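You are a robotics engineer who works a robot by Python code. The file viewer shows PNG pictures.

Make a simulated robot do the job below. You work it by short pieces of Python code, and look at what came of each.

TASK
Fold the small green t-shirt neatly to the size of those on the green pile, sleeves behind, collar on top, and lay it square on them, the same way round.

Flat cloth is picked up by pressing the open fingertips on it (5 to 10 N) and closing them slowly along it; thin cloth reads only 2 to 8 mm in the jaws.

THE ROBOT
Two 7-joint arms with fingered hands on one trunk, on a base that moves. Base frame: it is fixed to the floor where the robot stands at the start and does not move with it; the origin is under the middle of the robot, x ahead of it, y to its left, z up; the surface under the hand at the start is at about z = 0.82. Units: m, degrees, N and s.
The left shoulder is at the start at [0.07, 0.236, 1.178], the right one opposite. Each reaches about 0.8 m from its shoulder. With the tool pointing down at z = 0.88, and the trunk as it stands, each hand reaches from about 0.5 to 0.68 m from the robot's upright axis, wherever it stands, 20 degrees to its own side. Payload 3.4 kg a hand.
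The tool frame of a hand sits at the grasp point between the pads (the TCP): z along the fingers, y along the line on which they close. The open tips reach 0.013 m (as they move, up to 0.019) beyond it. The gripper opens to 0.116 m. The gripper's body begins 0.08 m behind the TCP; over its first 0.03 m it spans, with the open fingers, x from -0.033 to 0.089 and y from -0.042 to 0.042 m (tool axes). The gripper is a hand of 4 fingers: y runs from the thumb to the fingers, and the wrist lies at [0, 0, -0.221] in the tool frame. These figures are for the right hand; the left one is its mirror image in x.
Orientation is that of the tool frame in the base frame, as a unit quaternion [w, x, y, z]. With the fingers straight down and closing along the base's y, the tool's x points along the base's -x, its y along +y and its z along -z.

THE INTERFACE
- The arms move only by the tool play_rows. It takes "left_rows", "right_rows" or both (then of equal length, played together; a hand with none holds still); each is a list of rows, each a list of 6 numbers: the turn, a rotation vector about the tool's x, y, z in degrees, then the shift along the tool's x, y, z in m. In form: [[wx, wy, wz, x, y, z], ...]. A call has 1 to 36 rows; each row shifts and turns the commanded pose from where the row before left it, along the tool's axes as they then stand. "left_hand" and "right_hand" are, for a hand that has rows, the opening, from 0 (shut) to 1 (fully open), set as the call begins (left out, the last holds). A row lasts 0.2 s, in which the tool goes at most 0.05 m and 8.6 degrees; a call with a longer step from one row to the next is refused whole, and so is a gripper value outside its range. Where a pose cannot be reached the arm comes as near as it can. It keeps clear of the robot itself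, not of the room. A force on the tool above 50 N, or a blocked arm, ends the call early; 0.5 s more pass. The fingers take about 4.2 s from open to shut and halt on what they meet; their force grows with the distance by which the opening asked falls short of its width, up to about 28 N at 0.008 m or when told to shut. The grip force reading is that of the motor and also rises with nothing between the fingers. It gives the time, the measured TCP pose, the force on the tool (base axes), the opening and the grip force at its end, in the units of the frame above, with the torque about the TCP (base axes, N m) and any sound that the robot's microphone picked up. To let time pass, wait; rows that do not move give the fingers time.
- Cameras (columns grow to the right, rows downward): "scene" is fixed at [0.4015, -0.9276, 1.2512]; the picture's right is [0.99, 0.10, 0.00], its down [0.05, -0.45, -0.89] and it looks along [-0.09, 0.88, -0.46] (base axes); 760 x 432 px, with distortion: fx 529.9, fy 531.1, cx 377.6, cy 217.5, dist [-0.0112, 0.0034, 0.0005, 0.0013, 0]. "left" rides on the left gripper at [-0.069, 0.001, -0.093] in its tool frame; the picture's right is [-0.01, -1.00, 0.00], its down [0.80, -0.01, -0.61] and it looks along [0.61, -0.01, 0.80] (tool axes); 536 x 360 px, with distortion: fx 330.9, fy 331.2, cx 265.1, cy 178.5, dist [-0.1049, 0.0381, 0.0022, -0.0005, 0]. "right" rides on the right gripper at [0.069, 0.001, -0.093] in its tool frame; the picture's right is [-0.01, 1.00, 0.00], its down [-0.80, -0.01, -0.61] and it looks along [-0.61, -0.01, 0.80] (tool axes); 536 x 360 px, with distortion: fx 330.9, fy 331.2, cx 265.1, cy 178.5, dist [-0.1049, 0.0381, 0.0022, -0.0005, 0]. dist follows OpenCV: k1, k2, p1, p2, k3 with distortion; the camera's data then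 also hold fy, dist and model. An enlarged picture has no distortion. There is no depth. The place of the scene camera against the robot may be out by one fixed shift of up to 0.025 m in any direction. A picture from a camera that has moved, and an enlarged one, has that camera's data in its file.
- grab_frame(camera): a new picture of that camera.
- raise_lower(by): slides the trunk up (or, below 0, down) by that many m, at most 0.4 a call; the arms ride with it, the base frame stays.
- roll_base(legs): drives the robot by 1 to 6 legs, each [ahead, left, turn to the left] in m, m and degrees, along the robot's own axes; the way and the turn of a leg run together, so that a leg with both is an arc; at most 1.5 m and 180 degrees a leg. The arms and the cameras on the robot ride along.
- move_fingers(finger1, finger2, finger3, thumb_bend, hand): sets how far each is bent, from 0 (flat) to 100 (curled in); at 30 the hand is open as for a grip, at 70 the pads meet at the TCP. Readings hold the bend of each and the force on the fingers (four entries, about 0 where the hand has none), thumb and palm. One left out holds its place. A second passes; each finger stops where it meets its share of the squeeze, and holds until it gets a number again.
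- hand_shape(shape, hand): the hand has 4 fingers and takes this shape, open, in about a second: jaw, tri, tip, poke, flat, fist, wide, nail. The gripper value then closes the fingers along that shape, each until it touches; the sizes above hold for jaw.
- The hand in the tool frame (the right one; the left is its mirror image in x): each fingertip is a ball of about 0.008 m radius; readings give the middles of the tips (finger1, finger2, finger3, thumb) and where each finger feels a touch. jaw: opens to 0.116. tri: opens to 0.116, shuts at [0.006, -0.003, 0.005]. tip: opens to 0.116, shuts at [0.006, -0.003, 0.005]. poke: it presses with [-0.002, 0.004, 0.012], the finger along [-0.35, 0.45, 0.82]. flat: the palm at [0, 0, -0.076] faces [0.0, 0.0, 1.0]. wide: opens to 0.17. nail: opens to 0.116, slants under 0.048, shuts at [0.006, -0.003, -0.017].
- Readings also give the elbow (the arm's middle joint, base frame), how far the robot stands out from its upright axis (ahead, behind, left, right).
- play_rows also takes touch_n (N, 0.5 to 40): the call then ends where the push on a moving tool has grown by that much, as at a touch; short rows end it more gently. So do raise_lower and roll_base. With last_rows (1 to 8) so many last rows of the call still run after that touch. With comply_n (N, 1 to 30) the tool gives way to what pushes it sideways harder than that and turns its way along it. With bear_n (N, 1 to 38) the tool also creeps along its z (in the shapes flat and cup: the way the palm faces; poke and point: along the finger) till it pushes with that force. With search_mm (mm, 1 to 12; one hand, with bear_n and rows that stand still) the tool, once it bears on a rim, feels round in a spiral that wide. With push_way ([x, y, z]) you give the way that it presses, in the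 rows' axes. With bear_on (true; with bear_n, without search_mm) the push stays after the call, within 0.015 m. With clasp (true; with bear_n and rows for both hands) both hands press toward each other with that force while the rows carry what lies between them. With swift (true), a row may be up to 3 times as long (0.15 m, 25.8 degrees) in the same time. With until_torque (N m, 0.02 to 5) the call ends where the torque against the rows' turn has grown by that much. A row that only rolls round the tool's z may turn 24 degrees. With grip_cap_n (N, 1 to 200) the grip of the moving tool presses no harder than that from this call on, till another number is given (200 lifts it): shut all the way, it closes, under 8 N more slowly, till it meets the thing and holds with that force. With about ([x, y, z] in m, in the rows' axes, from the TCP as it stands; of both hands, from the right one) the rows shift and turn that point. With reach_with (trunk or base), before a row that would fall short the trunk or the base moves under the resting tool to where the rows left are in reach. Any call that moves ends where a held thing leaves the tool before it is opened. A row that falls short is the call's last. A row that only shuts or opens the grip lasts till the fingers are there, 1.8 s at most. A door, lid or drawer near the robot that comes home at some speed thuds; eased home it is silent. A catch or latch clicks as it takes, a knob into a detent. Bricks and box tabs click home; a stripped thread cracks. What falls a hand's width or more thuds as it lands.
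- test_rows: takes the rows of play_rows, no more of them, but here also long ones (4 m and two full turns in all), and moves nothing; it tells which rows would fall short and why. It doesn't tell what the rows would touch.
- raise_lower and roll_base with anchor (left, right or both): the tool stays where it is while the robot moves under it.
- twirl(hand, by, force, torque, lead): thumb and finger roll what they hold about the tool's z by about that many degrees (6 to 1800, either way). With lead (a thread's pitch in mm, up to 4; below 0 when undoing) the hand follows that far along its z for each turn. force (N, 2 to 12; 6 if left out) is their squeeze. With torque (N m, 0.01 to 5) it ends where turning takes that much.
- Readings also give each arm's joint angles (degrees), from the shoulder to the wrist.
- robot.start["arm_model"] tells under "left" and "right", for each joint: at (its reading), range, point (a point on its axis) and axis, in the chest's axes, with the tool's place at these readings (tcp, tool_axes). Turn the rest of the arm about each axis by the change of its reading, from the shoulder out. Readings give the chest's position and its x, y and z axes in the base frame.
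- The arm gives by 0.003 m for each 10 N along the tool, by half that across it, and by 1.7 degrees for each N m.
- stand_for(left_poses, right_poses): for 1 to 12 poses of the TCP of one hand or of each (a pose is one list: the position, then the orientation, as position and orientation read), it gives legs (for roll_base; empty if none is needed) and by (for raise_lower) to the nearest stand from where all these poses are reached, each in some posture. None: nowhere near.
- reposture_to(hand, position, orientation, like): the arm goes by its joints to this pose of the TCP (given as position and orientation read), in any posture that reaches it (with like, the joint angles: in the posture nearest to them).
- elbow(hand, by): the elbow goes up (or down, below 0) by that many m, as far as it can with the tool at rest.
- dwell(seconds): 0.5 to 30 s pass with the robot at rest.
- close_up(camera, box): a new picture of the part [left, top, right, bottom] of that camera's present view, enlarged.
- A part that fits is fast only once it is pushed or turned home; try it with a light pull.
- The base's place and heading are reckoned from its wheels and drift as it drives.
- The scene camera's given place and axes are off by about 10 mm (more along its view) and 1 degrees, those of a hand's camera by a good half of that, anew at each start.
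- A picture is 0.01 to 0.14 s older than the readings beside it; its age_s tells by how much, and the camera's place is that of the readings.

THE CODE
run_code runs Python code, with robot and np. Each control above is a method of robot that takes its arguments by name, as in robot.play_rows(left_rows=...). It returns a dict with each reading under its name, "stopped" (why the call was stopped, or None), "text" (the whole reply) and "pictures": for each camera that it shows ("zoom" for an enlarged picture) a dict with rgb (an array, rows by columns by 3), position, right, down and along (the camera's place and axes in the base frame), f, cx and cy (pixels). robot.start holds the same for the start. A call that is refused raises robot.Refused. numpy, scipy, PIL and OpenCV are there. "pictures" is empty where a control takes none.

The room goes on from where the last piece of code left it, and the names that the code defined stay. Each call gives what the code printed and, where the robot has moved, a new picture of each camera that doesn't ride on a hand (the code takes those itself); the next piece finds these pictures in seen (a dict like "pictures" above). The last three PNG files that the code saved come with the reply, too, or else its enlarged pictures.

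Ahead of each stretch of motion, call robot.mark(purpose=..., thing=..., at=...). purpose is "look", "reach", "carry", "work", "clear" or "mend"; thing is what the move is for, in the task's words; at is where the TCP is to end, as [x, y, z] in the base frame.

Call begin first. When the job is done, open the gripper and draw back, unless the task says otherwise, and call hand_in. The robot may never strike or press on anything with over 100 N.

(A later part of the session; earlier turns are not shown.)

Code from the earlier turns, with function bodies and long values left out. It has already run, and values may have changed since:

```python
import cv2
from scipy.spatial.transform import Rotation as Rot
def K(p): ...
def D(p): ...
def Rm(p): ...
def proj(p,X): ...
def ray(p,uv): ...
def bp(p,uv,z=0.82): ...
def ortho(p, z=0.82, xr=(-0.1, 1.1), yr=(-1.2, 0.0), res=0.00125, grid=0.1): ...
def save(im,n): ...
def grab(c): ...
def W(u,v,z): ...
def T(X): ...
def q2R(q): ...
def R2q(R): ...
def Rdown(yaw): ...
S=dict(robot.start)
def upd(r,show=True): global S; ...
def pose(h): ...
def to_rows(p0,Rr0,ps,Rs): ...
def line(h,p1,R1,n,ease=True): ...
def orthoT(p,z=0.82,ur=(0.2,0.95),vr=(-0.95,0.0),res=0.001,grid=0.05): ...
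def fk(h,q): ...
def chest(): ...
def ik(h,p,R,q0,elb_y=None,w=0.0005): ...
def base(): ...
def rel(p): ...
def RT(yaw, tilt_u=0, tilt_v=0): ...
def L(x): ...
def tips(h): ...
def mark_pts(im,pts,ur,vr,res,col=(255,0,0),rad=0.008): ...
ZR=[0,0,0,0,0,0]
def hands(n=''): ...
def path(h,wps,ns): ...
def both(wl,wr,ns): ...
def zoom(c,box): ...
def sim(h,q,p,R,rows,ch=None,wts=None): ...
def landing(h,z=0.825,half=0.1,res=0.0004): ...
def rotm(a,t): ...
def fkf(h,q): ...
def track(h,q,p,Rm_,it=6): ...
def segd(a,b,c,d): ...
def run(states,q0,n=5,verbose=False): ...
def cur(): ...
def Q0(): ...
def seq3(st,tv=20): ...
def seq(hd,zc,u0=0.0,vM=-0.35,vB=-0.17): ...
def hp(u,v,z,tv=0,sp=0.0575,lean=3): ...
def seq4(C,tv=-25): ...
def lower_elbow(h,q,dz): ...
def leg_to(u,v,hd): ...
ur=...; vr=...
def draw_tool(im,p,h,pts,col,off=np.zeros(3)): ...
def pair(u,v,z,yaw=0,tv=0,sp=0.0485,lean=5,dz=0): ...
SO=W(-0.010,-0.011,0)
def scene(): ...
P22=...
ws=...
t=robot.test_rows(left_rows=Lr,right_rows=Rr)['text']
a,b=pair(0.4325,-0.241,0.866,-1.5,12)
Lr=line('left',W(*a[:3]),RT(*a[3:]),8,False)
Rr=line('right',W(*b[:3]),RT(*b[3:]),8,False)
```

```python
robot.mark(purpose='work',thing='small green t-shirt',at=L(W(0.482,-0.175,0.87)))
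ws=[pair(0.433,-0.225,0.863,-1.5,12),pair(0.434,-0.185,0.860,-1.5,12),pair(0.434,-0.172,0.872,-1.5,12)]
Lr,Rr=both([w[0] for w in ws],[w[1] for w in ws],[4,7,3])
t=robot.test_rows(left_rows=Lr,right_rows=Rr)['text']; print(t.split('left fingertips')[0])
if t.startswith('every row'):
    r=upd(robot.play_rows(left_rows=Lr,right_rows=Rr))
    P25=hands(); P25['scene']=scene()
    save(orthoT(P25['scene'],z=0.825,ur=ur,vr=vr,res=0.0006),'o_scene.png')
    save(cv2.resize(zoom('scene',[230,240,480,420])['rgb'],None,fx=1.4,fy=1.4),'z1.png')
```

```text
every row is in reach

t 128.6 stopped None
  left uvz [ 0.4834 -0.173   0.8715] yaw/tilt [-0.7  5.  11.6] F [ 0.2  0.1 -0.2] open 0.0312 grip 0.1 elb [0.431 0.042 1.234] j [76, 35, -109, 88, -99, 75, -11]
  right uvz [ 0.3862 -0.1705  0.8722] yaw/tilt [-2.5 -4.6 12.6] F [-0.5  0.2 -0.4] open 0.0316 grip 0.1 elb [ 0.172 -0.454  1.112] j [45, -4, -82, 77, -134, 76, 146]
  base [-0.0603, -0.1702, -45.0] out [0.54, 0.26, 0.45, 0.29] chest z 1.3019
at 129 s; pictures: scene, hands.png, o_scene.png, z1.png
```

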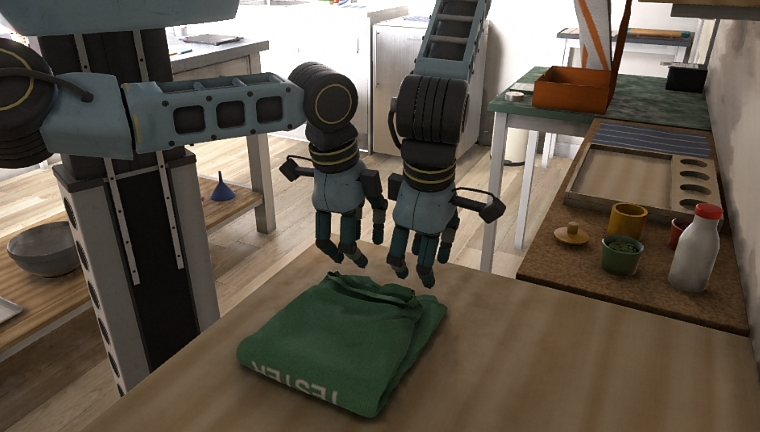

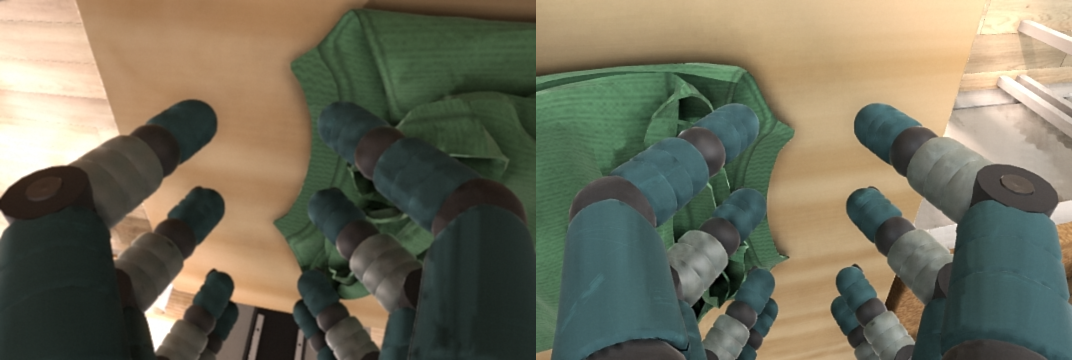

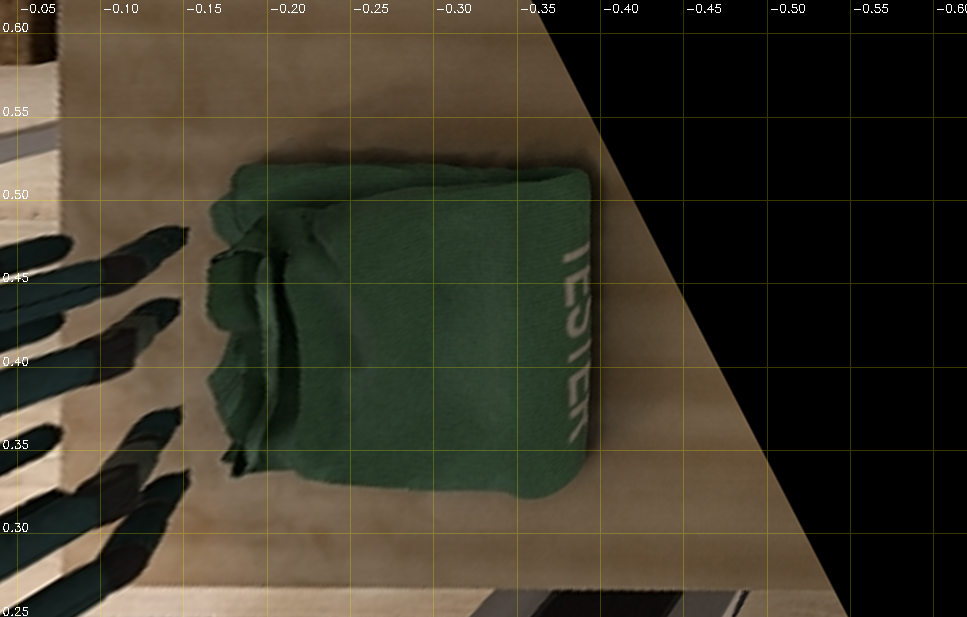

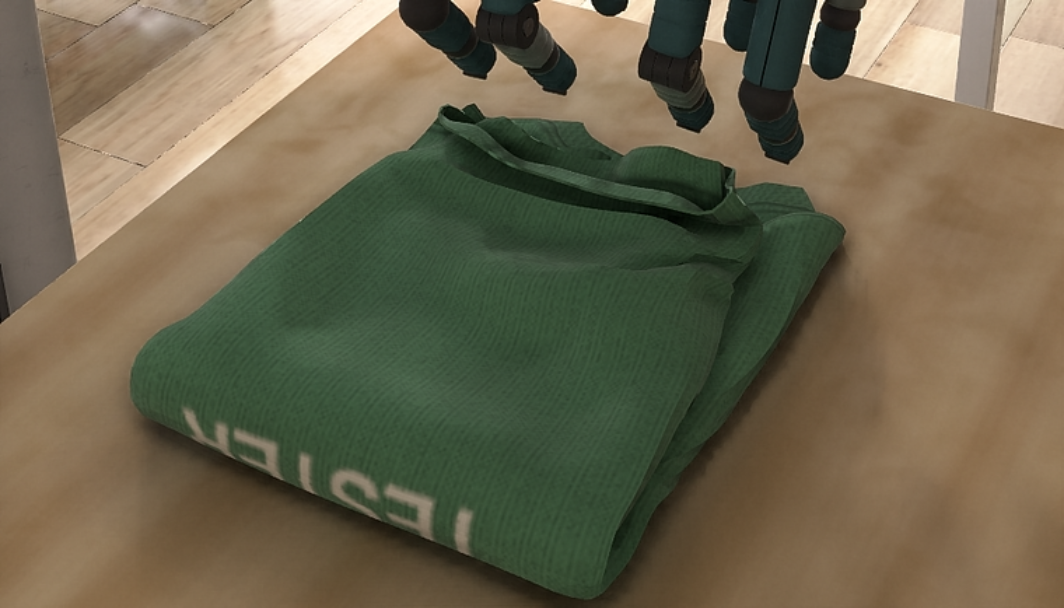

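```python
save(cv2.resize(zoom('left',[260,0,536,330])['rgb'],None,fx=1.9,fy=1.9,interpolation=cv2.INTER_CUBIC),'z1.png')
save(cv2.resize(zoom('right',[40,40,290,320])['rgb'],None,fx=1.9,fy=1.9,interpolation=cv2.INTER_CUBIC),'z2.png')
save(cv2.resize(zoom('scene',[310,255,450,335])['rgb'],None,fx=1.4,fy=1.4,interpolation=cv2.INTER_CUBIC),'z3.png')
```

```text
at 129 s; pictures: z1.png, z2.png, z3.png
```

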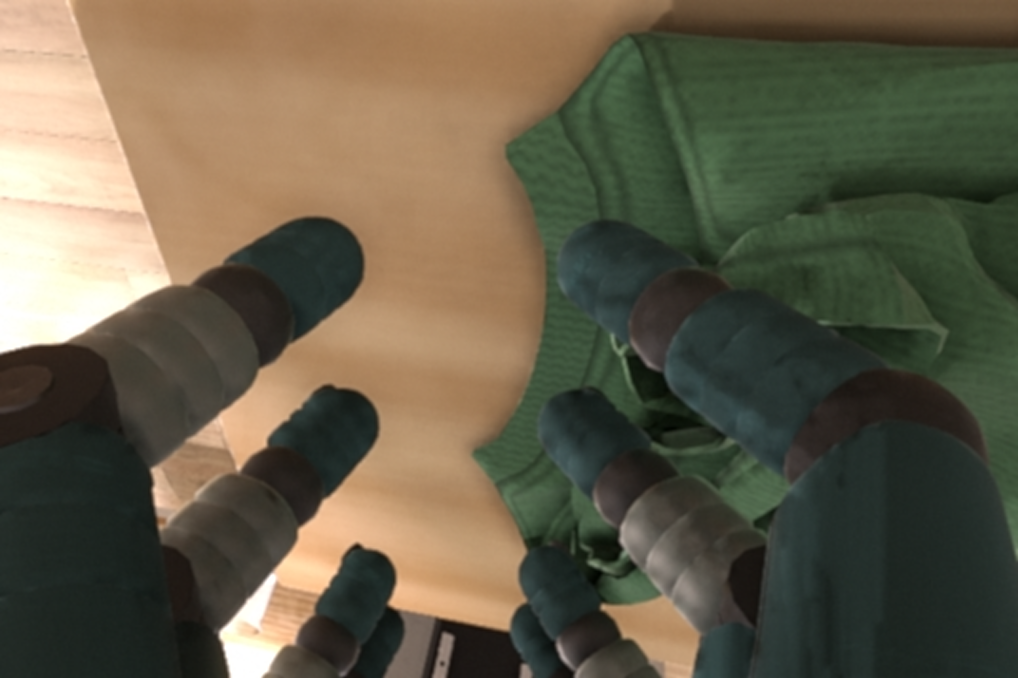

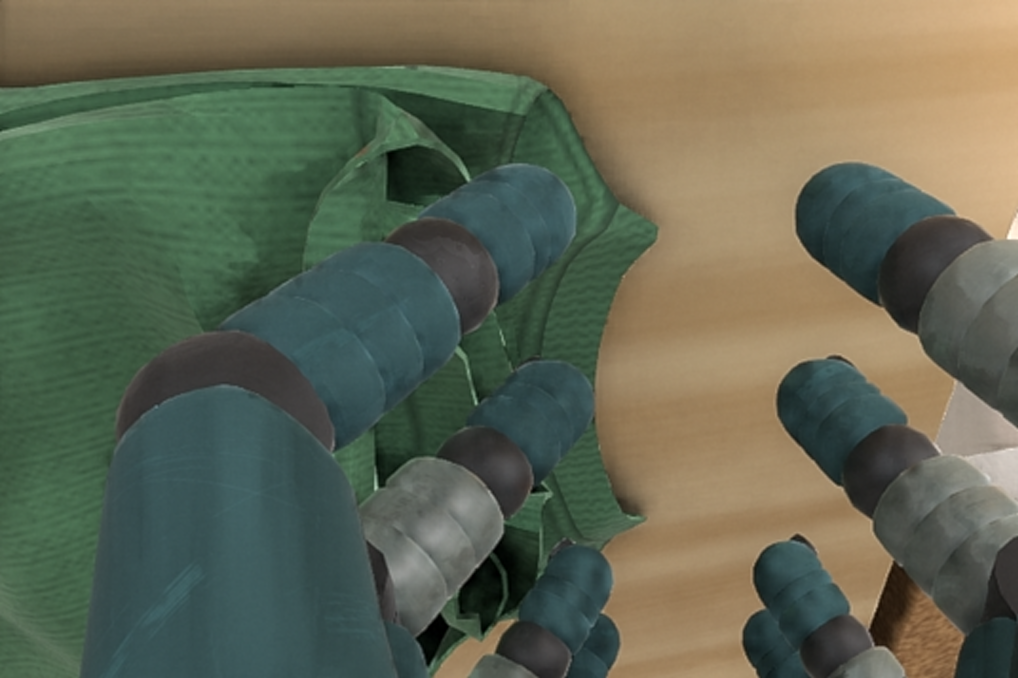

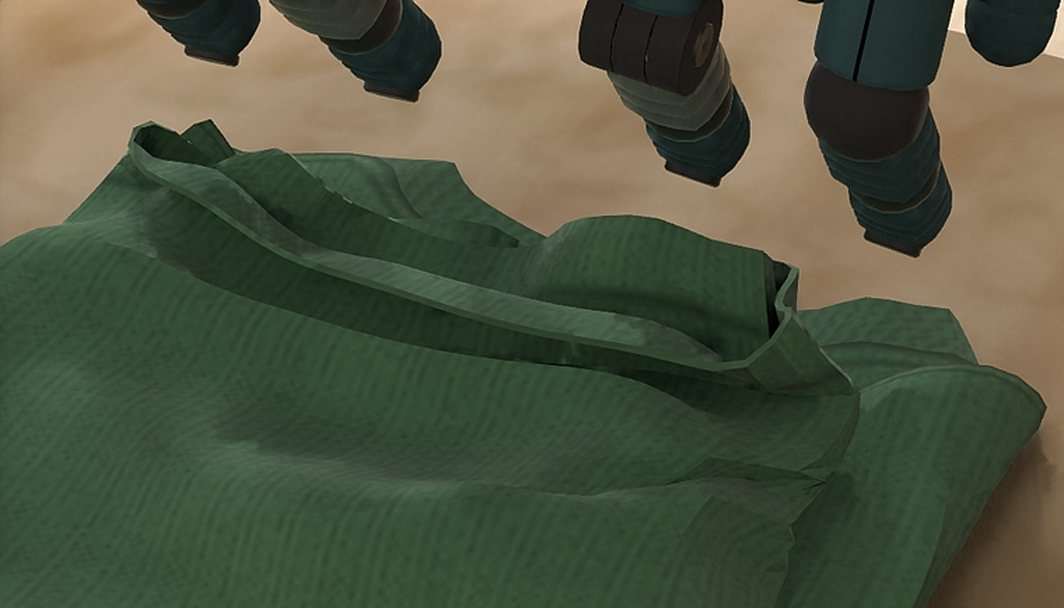

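```python
def tri(obs):
    A=np.zeros((3,3));b=np.zeros(3);rs=[]
    for p,uv in obs:
        d=ray(p,[uv])[0]; M=np.eye(3)-np.outer(d,d); A+=M; b+=M@np.array(p['position']); rs.append((M,np.array(p['position'])))
    X=np.linalg.solve(A,b); return np.round(T(X),4),[round(float(np.linalg.norm(M@(X-o))),4) for M,o in rs]
def zscene(box):
    p=dict(zoom('scene',box)); p['position']=np.array(p['position'])+SO; return p
zl=zoom('left',[260,0,536,330]); zr=zoom('right',[40,40,290,320]); zs=zscene([310,255,450,335])
print('far collar tip',tri([(zl,(507/1.9,150/1.9)),(zr,(645/1.9,518/1.9)),(zs,(950/1.4,310/1.4))]))
print('near collar tip',tri([(zl,(474/1.9,455/1.9)),(zr,(657/1.9,233/1.9)),(zs,(455/1.4,163/1.4))]))
print('tail far corner',tri([(zl,(945/1.9,330/1.9)),(zs,(725/1.4,367/1.4))]))
print('tail near',tri([(zr,(310/1.9,225/1.9)),(zs,(260/1.4,235/1.4))]))
print('near corner',tri([(zr,(390/1.9,125/1.9)),(zs,(135/1.4,140/1.4))]))
```

```text
far collar tip (array([ 0.5007, -0.1735,  0.8271]), [0.0037, 0.0015, 0.0034])
near collar tip (array([ 0.3984, -0.1662,  0.8257]), [0.0029, 0.0025, 0.0026])
tail far corner (array([ 0.492 , -0.2515,  0.8643]), [0.0029, 0.0029])
tail near (array([ 0.3821, -0.2228,  0.8387]), [0.0039, 0.0039])
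near corner (array([ 0.3563, -0.2088,  0.8461]), [0.004, 0.004])
at 129 s; pictures: 199_zoom.png, 200_zoom.png, 201_zoom.png
```

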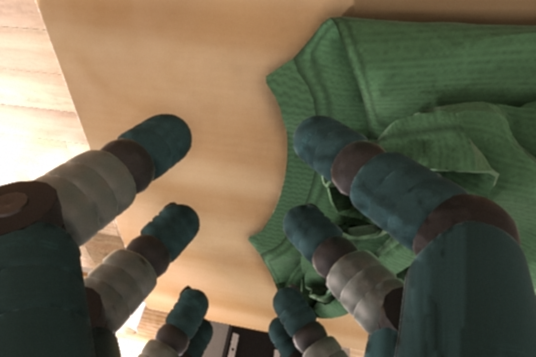

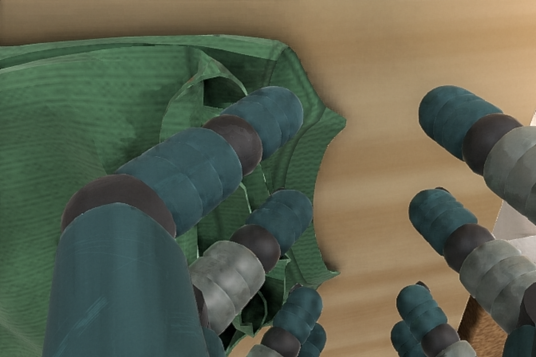

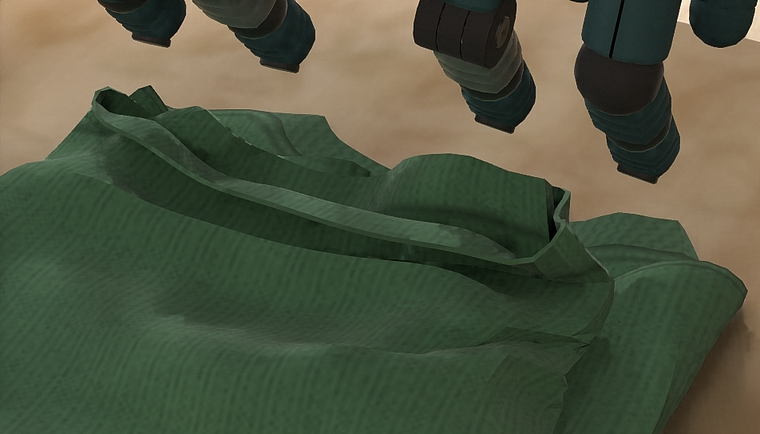

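```python
robot.mark(purpose='work',thing='small green t-shirt',at=L(W(0.478,-0.16,0.87)))
wl=[(0.48,-0.20,0.897,-1.5,-5,16),(0.478,-0.25,0.893,-1.5,-5,20),(0.477,-0.253,0.865,-1.5,-5,20),(0.478,-0.21,0.860,-1.5,-5,20),(0.479,-0.165,0.853,-1.5,-5,20),(0.479,-0.155,0.875,-1.5,-5,18)]
wr=[(0.383,-0.20,0.893,-1.5,5,16),(0.381,-0.238,0.885,-1.5,5,20),(0.380,-0.24,0.853,-1.5,5,20),(0.381,-0.20,0.850,-1.5,5,20),(0.382,-0.158,0.848,-1.5,5,20),(0.382,-0.15,0.872,-1.5,5,18)]
Lr,Rr=both(wl,wr,[3,3,4,7,7,3])
t=robot.test_rows(left_rows=Lr,right_rows=Rr)['text']; print(t.split('left fingertips')[0])
if t.startswith('every row'):
    r=upd(robot.play_rows(left_rows=Lr,right_rows=Rr))
    P26=hands(); P26['scene']=scene()
    save(orthoT(P26['scene'],z=0.825,ur=ur,vr=vr,res=0.0006),'o_scene.png')
    save(cv2.resize(zoom('scene',[230,240,480,420])['rgb'],None,fx=1.4,fy=1.4),'z1.png')
```

```text
every row is in reach

t 134.5 stopped None
  left uvz [ 0.4779 -0.1546  0.8755] yaw/tilt [ 0.4  5.1 18.3] F [0.3 0.8 0.2] open 0.0313 grip 0.0 elb [0.433 0.033 1.238] j [77, 33, -112, 87, -98, 80, -8]
  right uvz [ 0.3813 -0.1503  0.8718] yaw/tilt [-2.9 -4.3 18. ] F [-0.4 -0.3 -2.5] open 0.0316 grip 0.1 elb [ 0.165 -0.452  1.106] j [42, -4, -81, 77, -132, 72, 145]
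  base [-0.0603, -0.1702, -45.0] out [0.54, 0.26, 0.44, 0.29] chest z 1.302
at 134 s; pictures: scene, hands.png, o_scene.png, z1.png
```

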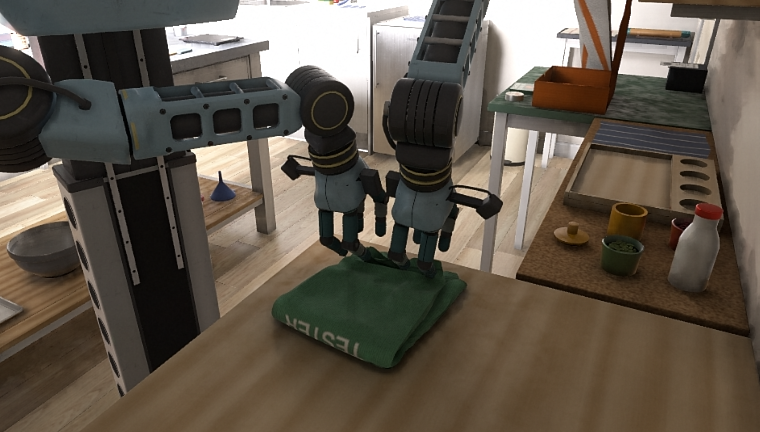

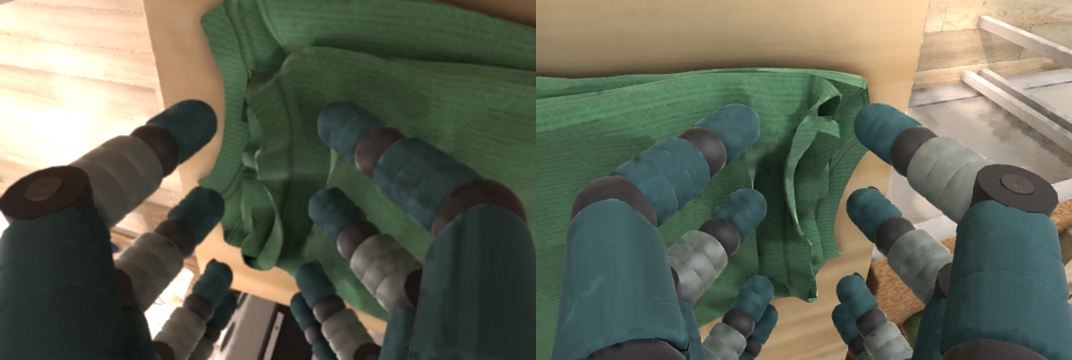

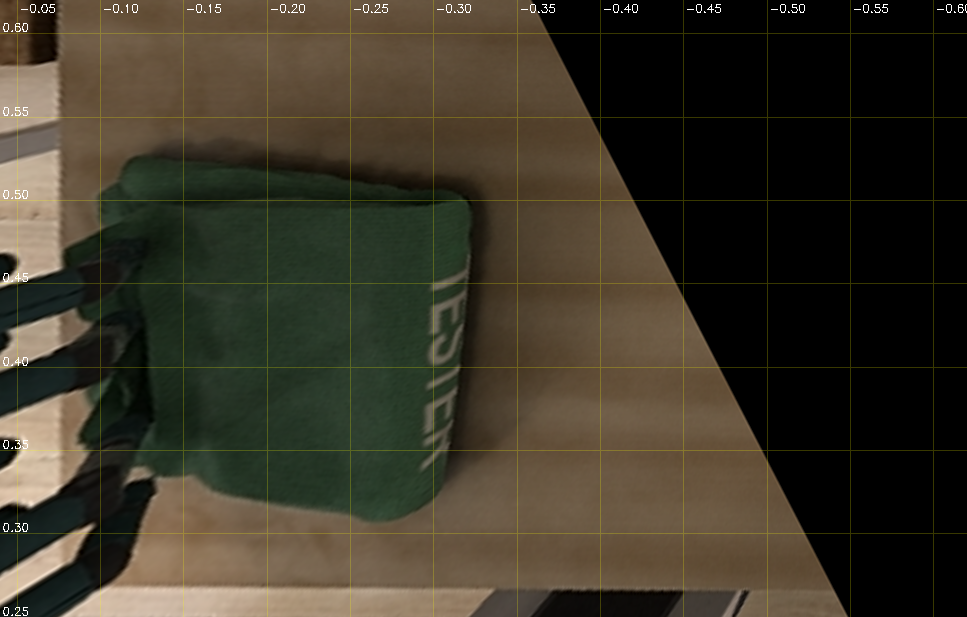

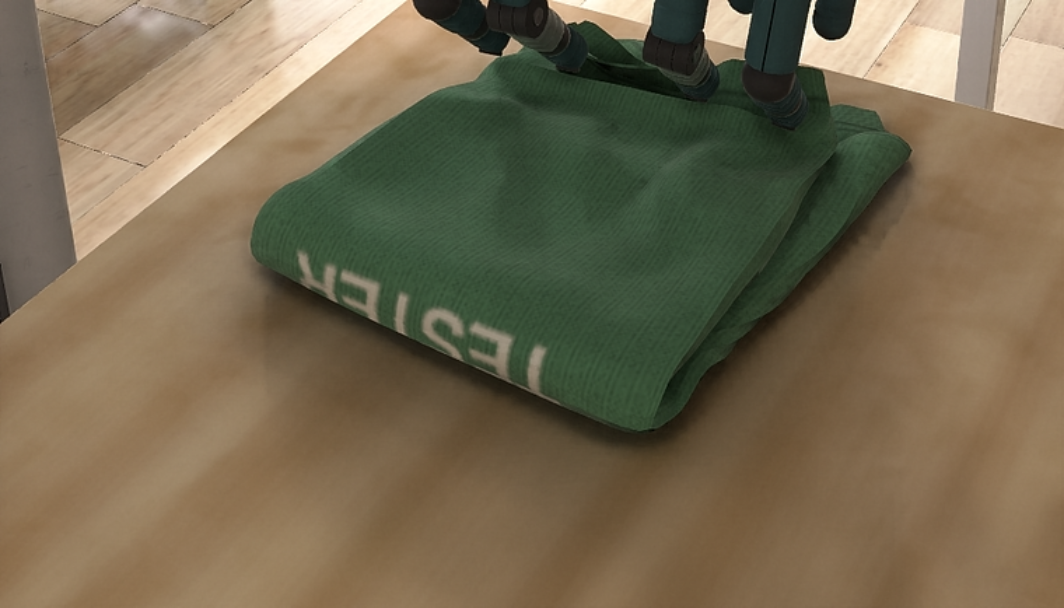

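```python
robot.mark(purpose='reach',thing='small green t-shirt',at=L(W(0.471,-0.305,0.838)))
ws=[pair(0.428,-0.19,0.905,-2.5,12,0.052,4),pair(0.420,-0.27,0.905,-5,5,0.055,3),pair(0.4165,-0.30,0.885,-5.5,3,0.055,3)]
Lr,Rr=both([w[0] for w in ws],[w[1] for w in ws],[3,4,3])
t=robot.test_rows(left_rows=Lr+[[0,0,0,0,0,0.05]],right_rows=Rr+[[0,0,0,0,0,0.05]])['text']; print(t.split('left fingertips')[0])
if t.startswith('every row'):
    r=upd(robot.play_rows(left_rows=Lr,right_rows=Rr))
    P27=hands(); P27['scene']=scene()
    save(np.concatenate([landing('left',0.833),landing('right',0.833)],1),'land.png')
    save(cv2.resize(zoom('scene',[250,220,490,400])['rgb'],None,fx=1.4,fy=1.4),'z1.png')
```

```text
every row is in reach

t 137.0 stopped None
  left uvz [ 0.4708 -0.306   0.8846] yaw/tilt [-5.7  3.5  2.7] F [0.7 0.2 0.3] open 0.0313 grip 0.1 elb [ 0.425 -0.04   1.224] j [74, 18, -104, 75, -97, 72, -12]
  right uvz [ 0.3612 -0.295   0.8854] yaw/tilt [-5.4 -2.5  3.2] F [-0.9  0.3 -0.4] open 0.0315 grip 0.1 elb [ 0.146 -0.535  1.12 ] j [47, 13, -80, 94, -132, 87, 148]
  base [-0.0603, -0.1702, -45.0] out [0.58, 0.26, 0.37, 0.33] chest z 1.3021
at 137 s; pictures: scene, hands.png, land.png, z1.png
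```

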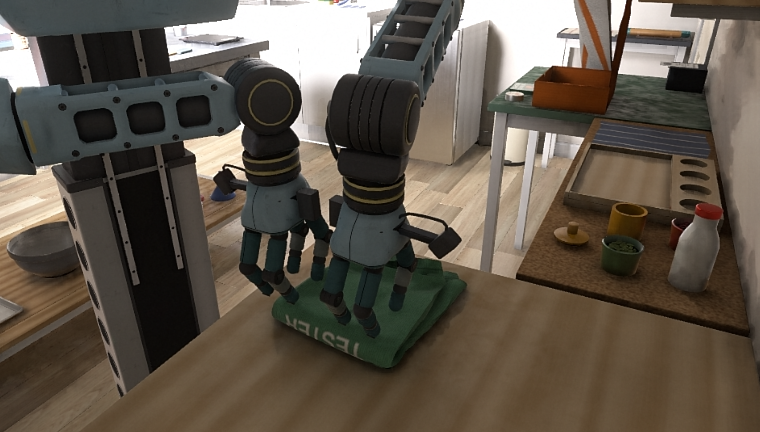

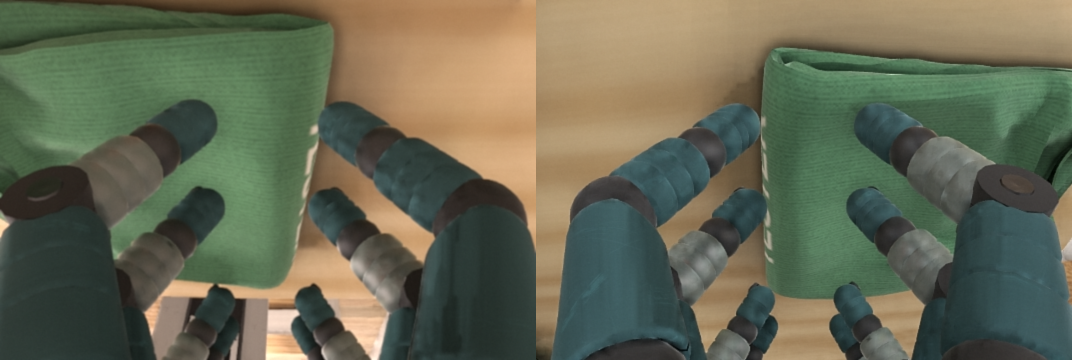

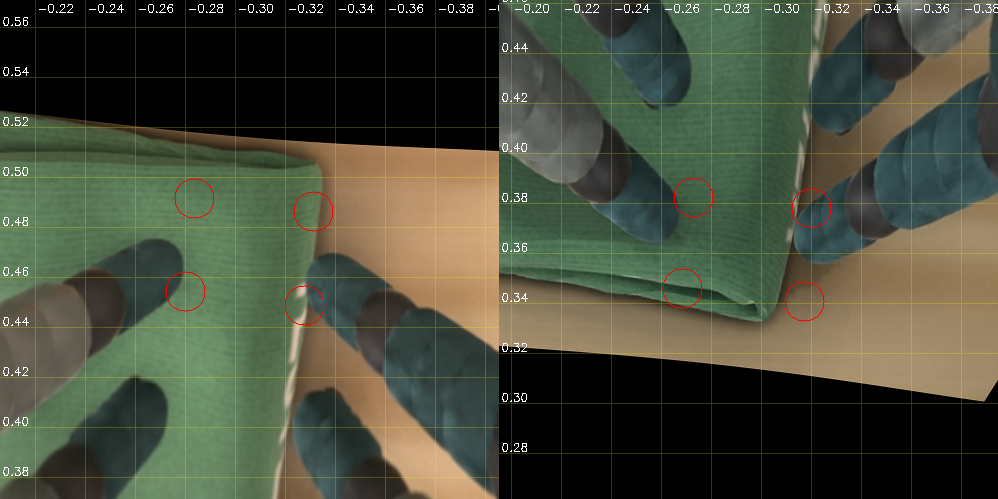

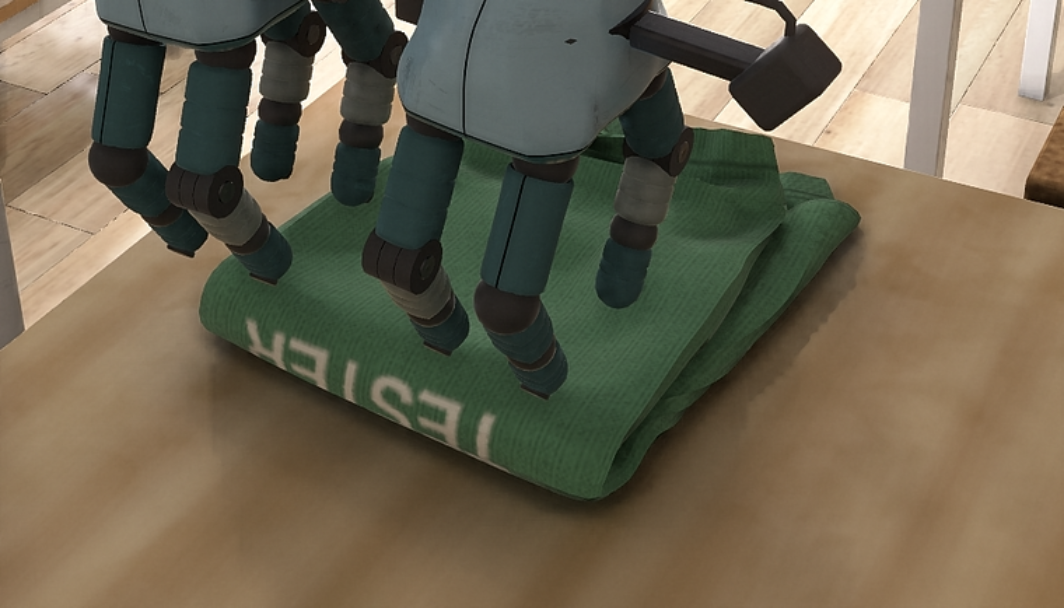

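```python
RL=RT(-8.5,-3,3); RR=RT(-8.5,3,3)
Lr=path('left',[(0.474,-0.316,0.868,-8.5,-3,3),(0.474,-0.316,0.847,-8.5,-3,3)],[3,3]); Rr=path('right',[(0.368,-0.2995,0.868,-8.5,3,3),(0.368,-0.2995,0.847,-8.5,3,3)],[3,3])
Lr+=[[0,0,0]+L(RL.inv().apply([0,0,-0.003]))]*6; Rr+=[[0,0,0]+L(RR.inv().apply([0,0,-0.003]))]*6
r=upd(robot.play_rows(left_rows=Lr,right_rows=Rr,touch_n=4))
r=upd(robot.play_rows(left_rows=[ZR]*3,right_rows=[ZR]*3,bear_n=7))
print(T(tips('left'))[:,2],T(tips('right'))[:,2])
P28=hands('a')
save(cv2.resize(zoom('scene',[250,220,490,400])['rgb'],None,fx=1.4,fy=1.4),'z1.png')
```

```text
t 140.0 stopped stopped in row 10 (left hand): the force on the tool changed by as much as was asked; the commanded pose now lies on the row's line, as far along as the tool got
  left uvz [ 0.474  -0.3159  0.8419] yaw/tilt [-8.2  3.3  2.7] F [0.3 0.2 3.4] open 0.0316 grip 0.1 elb [ 0.411 -0.064  1.2  ] j [70, 12, -105, 64, -98, 68, -19]
  right uvz [ 0.369  -0.2994  0.8413] yaw/tilt [-8.6 -2.4  3.4] F [-1.7 -1.3  1.8] open 0.0316 grip 0.1 elb [ 0.143 -0.523  1.11 ] j [44, 11, -81, 86, -135, 81, 148]
  base [-0.0603, -0.1702, -45.0] out [0.59, 0.26, 0.34, 0.32] chest z 1.302
t 141.1 stopped None
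  left uvz [ 0.474  -0.3161  0.8411] yaw/tilt [-8.2  3.2  2.8] F [0.2 0.3 4.8] open 0.0319 grip 0.0 elb [ 0.411 -0.065  1.2  ] j [70, 12, -105, 63, -98, 68, -19]
  right uvz [ 0.3685 -0.2998  0.8401] yaw/tilt [-8.6 -2.4  3.4] F [-0.8 -0.5  2.8] open 0.0321 grip 0.1 elb [ 0.142 -0.523  1.109] j [44, 11, -82, 86, -135, 81, 148]
  base [-0.0603, -0.1702, -45.0] out [0.59, 0.26, 0.34, 0.32] chest z 1.3021
[0.83684896 0.83844013 0.83591283 0.83411165] [0.83669785 0.83731992 0.83451351 0.83330627]
at 141 s; pictures: scene, handsa.png, z1.png
```

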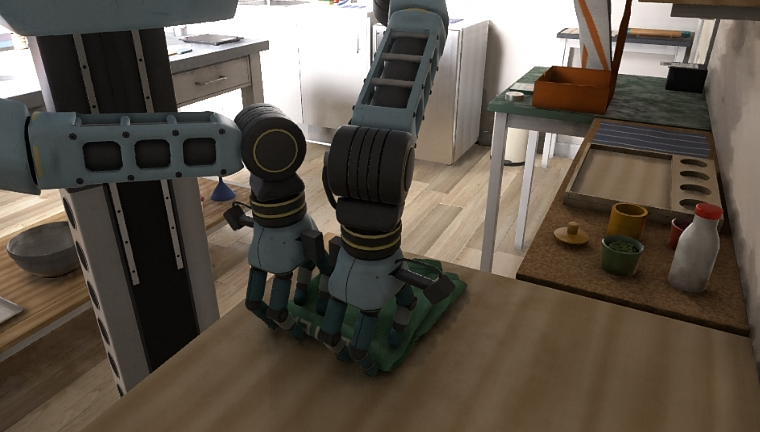

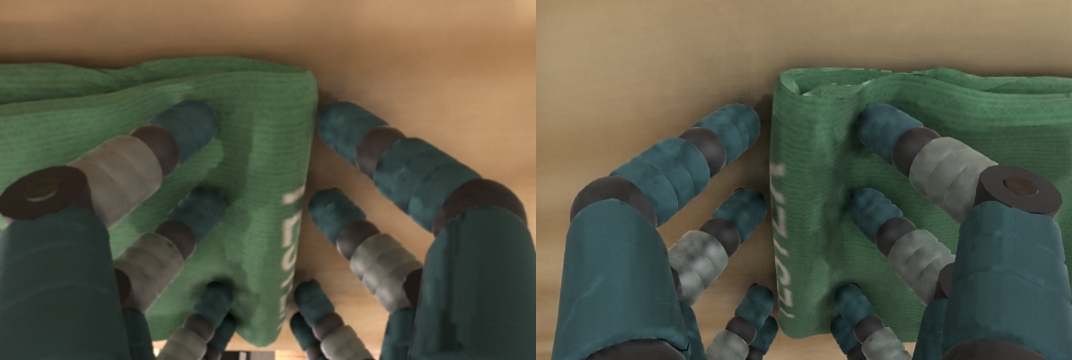

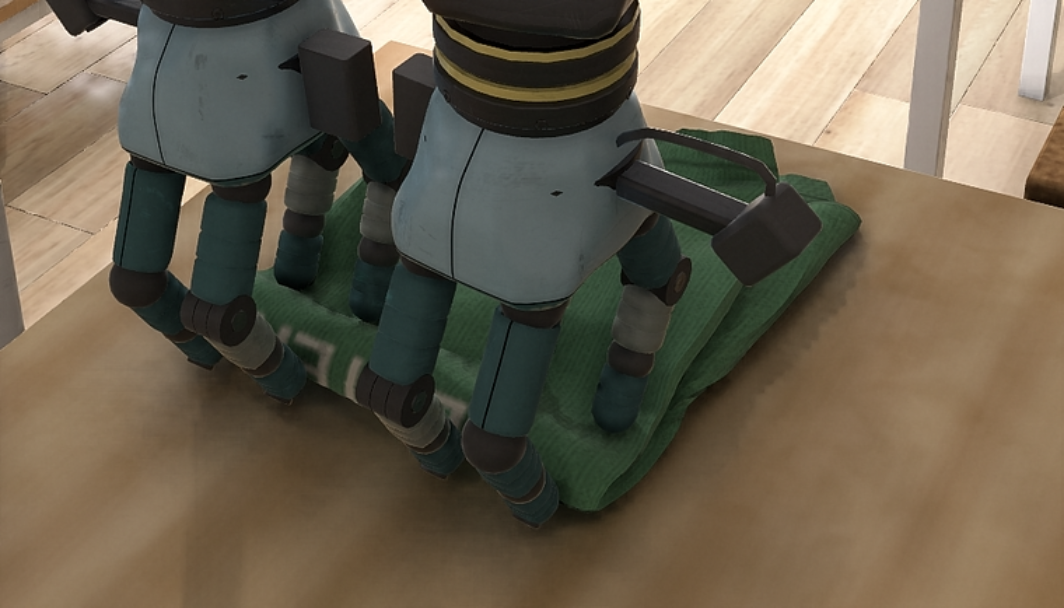

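```python
robot.mark(purpose='work',thing='small green t-shirt',at=L(W(0.474,-0.316,0.838)))
rows=[[-2,0,0,0,0,0]]*3+[ZR]*3
r=upd(robot.play_rows(left_rows=rows,right_rows=rows,bear_n=7))
print(T(tips('left'))[:,2],T(tips('right'))[:,2])
r=upd(robot.play_rows(left_rows=[ZR]*8,right_rows=[ZR]*8,bear_n=7,left_hand=0,right_hand=0))
print(S['left_fingertips'],S['right_fingertips'])
P29=hands()
save(cv2.resize(zoom('scene',[250,220,490,400])['rgb'],None,fx=1.4,fy=1.4),'z1.png')
a=zoom('left',[140,20,400,195])['rgb']; b=zoom('right',[140,20,400,195])['rgb']; save(np.concatenate([a,b],1),'z2.png')
```

```text
t 142.7 stopped None
  left uvz [ 0.4736 -0.3168  0.8388] yaw/tilt [-8.2  3.   8.7] F [ 0.5 -0.4  5.4] open 0.0325 grip 0.0 elb [ 0.4   -0.091  1.198] j [69, 6, -107, 56, -98, 72, -19]
  right uvz [ 0.3685 -0.3002  0.8386] yaw/tilt [-8.9 -2.5  9.4] F [-1.  -1.3  6.3] open 0.0334 grip 0.1 elb [ 0.129 -0.536  1.106] j [42, 15, -79, 87, -132, 76, 144]
  base [-0.0603, -0.1702, -45.0] out [0.59, 0.26, 0.31, 0.34] chest z 1.3021
[0.83730563 0.83852631 0.83111557 0.82948965] [0.83772795 0.83842008 0.83059277 0.83015156]
t 146.3 stopped None
  left uvz [ 0.4732 -0.3161  0.8398] yaw/tilt [-8.2  3.1  8.8] F [-0.2  0.   7.4] open 0.0 grip 27.7 elb [ 0.399 -0.091  1.198] j [69, 6, -107, 56, -98, 73, -20]
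  right uvz [ 0.3682 -0.2985  0.8392] yaw/tilt [-9.  -2.7  9.9] F [-2.1 -0.2  6.7] open 0.0 grip 28.3 elb [ 0.129 -0.536  1.105] j [42, 15, -79, 88, -132, 75, 144]
  base [-0.0603, -0.1702, -45.0] out [0.59, 0.26, 0.31, 0.34] chest z 1.302
[[-0.0185, 0.0188, 0.0039], [0.0191, 0.0164, 0.005], [0.0186, -0.0041, 0.0043], [-0.018, -0.0001, 0.0031]] [[0.0191, 0.0175, 0.0037], [-0.0186, 0.015, 0.005], [-0.0188, -0.0041, 0.0055], [0.0187, -0.0023, 0.004]]
at 146 s; pictures: scene, hands.png, z1.png, z2.png
```

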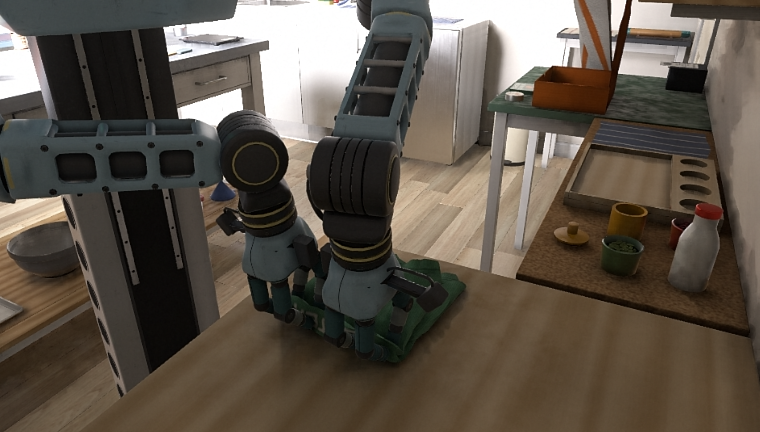

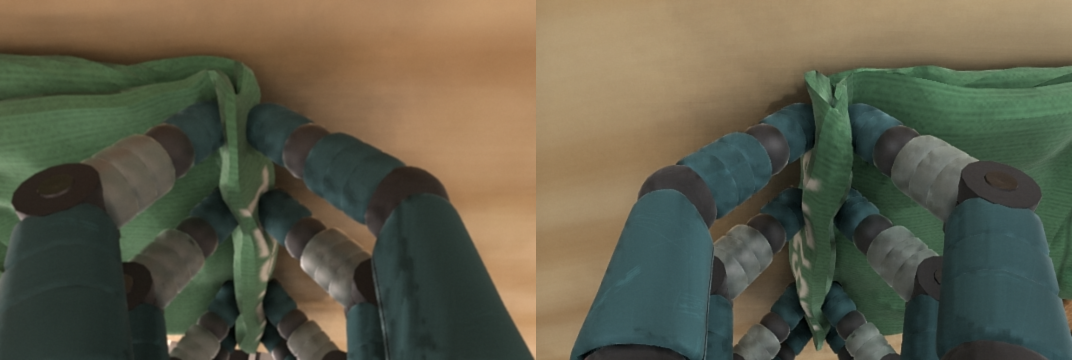

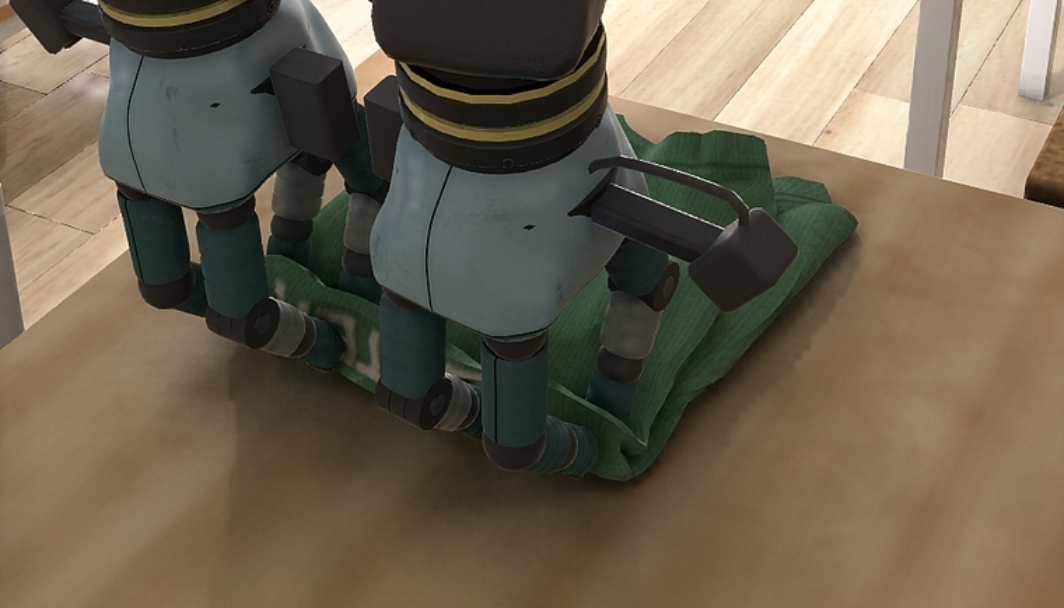

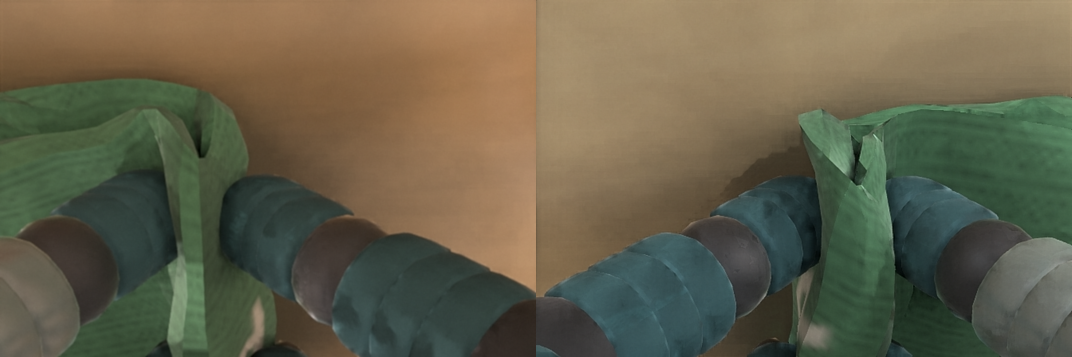

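```python
robot.mark(purpose='carry',thing='small green t-shirt',at=L(W(0.485,-0.28,1.10)))
ws=[pair(0.423,-0.298,0.89,-9,6,0.0533,3),pair(0.428,-0.275,1.0,-8,0,0.0533,3),pair(0.431,-0.275,1.105,-6,-6,0.0533,3)]
Lr,Rr=both([w[0] for w in ws],[w[1] for w in ws],[4,5,6])
t=robot.test_rows(left_rows=Lr,right_rows=Rr)['text']; print(t.split('left fingertips')[0])
if t.startswith('every row'):
    r=upd(robot.play_rows(left_rows=Lr,right_rows=Rr))
    P30=hands(); P30['scene']=scene()
    save(cv2.resize(zoom('scene',[220,60,520,340])['rgb'],None,fx=1.6,fy=1.6),'z1.png')
```

```text
every row is in reach

t 149.9 stopped None
  left uvz [ 0.4865 -0.2784  1.1026] yaw/tilt [-6.5  2.5 -6.4] F [ 0.1 -0.2 -0.8] open 0.0 grip 28.1 elb [0.439 0.045 1.314] j [93, 37, -90, 98, -84, 86, -12]
  right uvz [ 0.3799 -0.268   1.1009] yaw/tilt [-5.6 -3.3 -6.2] F [ 1.1 -0.2 -0.7] open 0.0 grip 28.1 elb [ 0.232 -0.509  1.256] j [79, 1, -77, 96, -105, 108, 163]
  base [-0.0603, -0.1702, -45.0] out [0.58, 0.26, 0.44, 0.29] chest z 1.3021
at 150 s; pictures: scene, hands.png, z1.png
```

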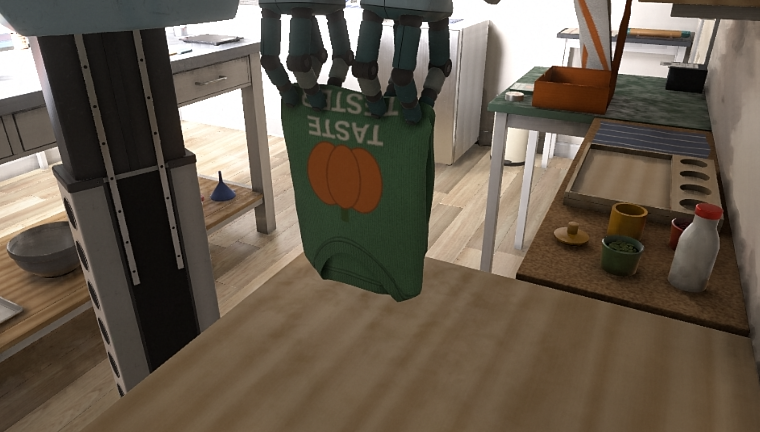

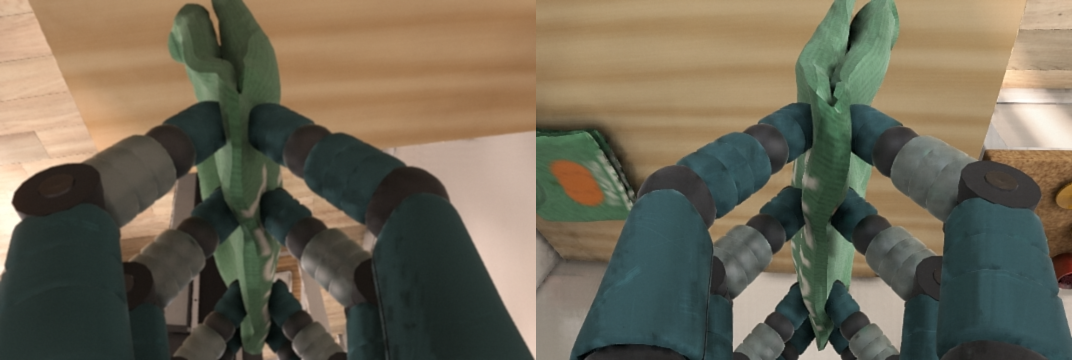

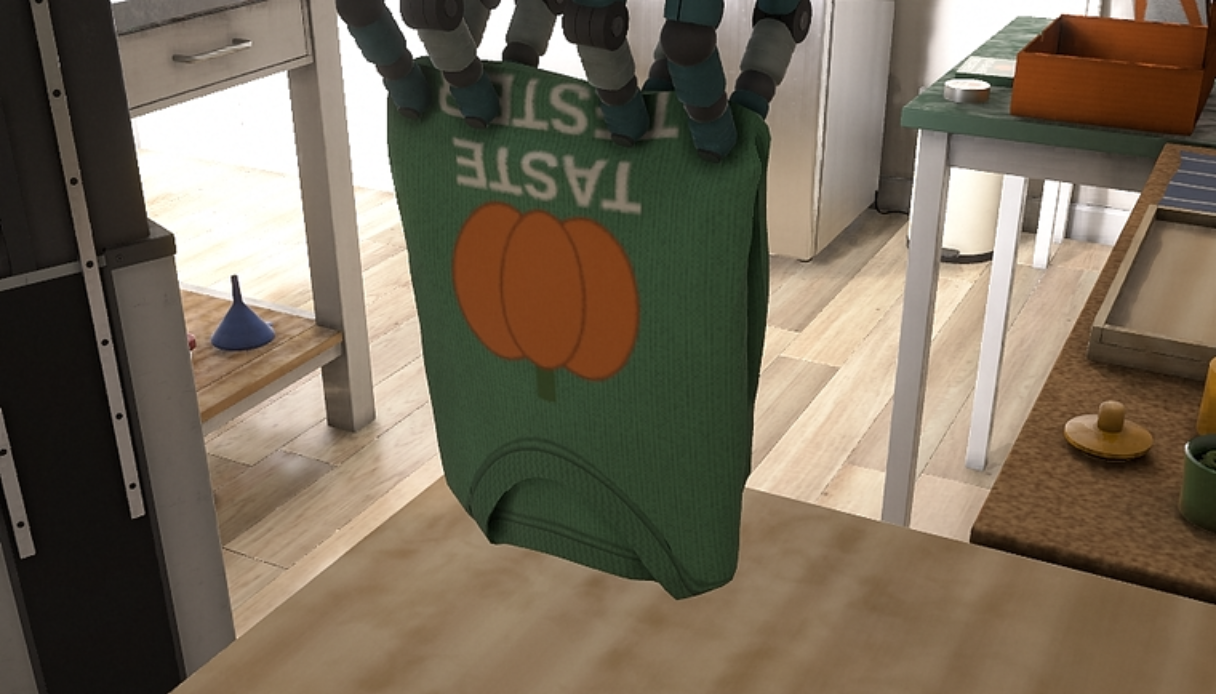

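```python
zs=zscene([220,60,520,340])
pl,pr=T(pose('left')[0]),T(pose('right')[0]); e=(pl-pr); e[2]=0; e/=np.linalg.norm(e); n=np.array([-e[1],e[0],0]); mid=(pl+pr)/2
def onplane(p,uv,off=-0.006):
    d=T(ray(p,uv)); o=T(p['position']); t=((mid+n*off-o)@n)/(d@n); X=o+d*t[:,None]; return np.round(np.c_[(X-mid)@e,X[:,2]],4)
pts=np.array([(492,545),(680,599),(445,480),(735,582),(545,402),(540,210),(545,133),(545,84),(545,68),(388,100),(769,125),(620,128),(478,112),(425,350),(755,400)])/1.6
for nm,x in zip('tipN tipF shN shF stem pumpkinbottom TESTERtop TESTERbot crest edgeN edgeF fingerL fingerR midN midF'.split(),onplane(zs,pts)): print(nm,x)
def seqB(C,tv=-40):
    P_=lambda v,z,t: (C,*pair(0.593,v,z,0,t,0.0533,3))
    return [P_(-0.60,1.13,-10),P_(-0.83,1.115,tv),P_(-0.72,0.99,tv),P_(-0.61,0.885,tv),P_(-0.56,0.885,tv),P_(-0.56,0.98,-20)]
out=[]
for u0 in [0.12,0.15,0.18]:
  for v0 in [-0.35,-0.38,-0.41]:
    for hd in [-35,-45,-55]:
        C=(u0,v0,hd,1.302); s4=seqB(C); c0=cur()
        # ride: same joints, then arms to first pose
        q=Q0(); st=[(C,)+tuple(tuple(np.r_[ (Rot.from_euler('z',hd-c0[0][2],degrees=True).apply([w[0]-c0[0][0],w[1]-c0[0][1],0])[:2]+[u0,v0]),w[2],w[3]+hd-c0[0][2],w[4],w[5]]) for w in c0[1:])]
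        r_,_=run(st+s4,q,n=4)
        if r_[:2].max()<0.002: out.append((r_[2],C,np.round(r_,3),np.round(st[0][1][:2],2),np.round(st[0][2][:2],2)))
for o in sorted(out,key=lambda x:-x[0])[:12]: print(o[1:])
```

```text
tipN [-0.0449  0.8831]
tipF [0.0639 0.893 ]
shN [-0.0728  0.9118]
shF [0.0915 0.913 ]
stem [-0.0091  0.9738]
pumpkinbottom [-0.0085  1.0656]
TESTERtop [-0.0047  1.0994]
TESTERbot [-0.004   1.1197]
crest [-0.0037  1.1261]
edgeN [-0.0897  1.1011]
edgeF [0.0969 1.1182]
fingerL [0.0319 1.1071]
fingerR [-0.0393  1.1031]
midN [-0.0794  0.982 ]
midF [0.0968 1.0046]
((0.18, -0.35, -35, 1.302), array([ 0.   ,  0.   , -0.812,  0.125,  0.273, 31.74 , 64.097]), array([ 0.63, -0.54]), array([ 0.53, -0.51]))
((0.18, -0.38, -35, 1.302), array([ 0.   ,  0.   , -0.834,  0.128,  0.256, 51.441, 59.266]), array([ 0.63, -0.57]), array([ 0.53, -0.54]))
at 150 s; pictures: 239_zoom.png
```

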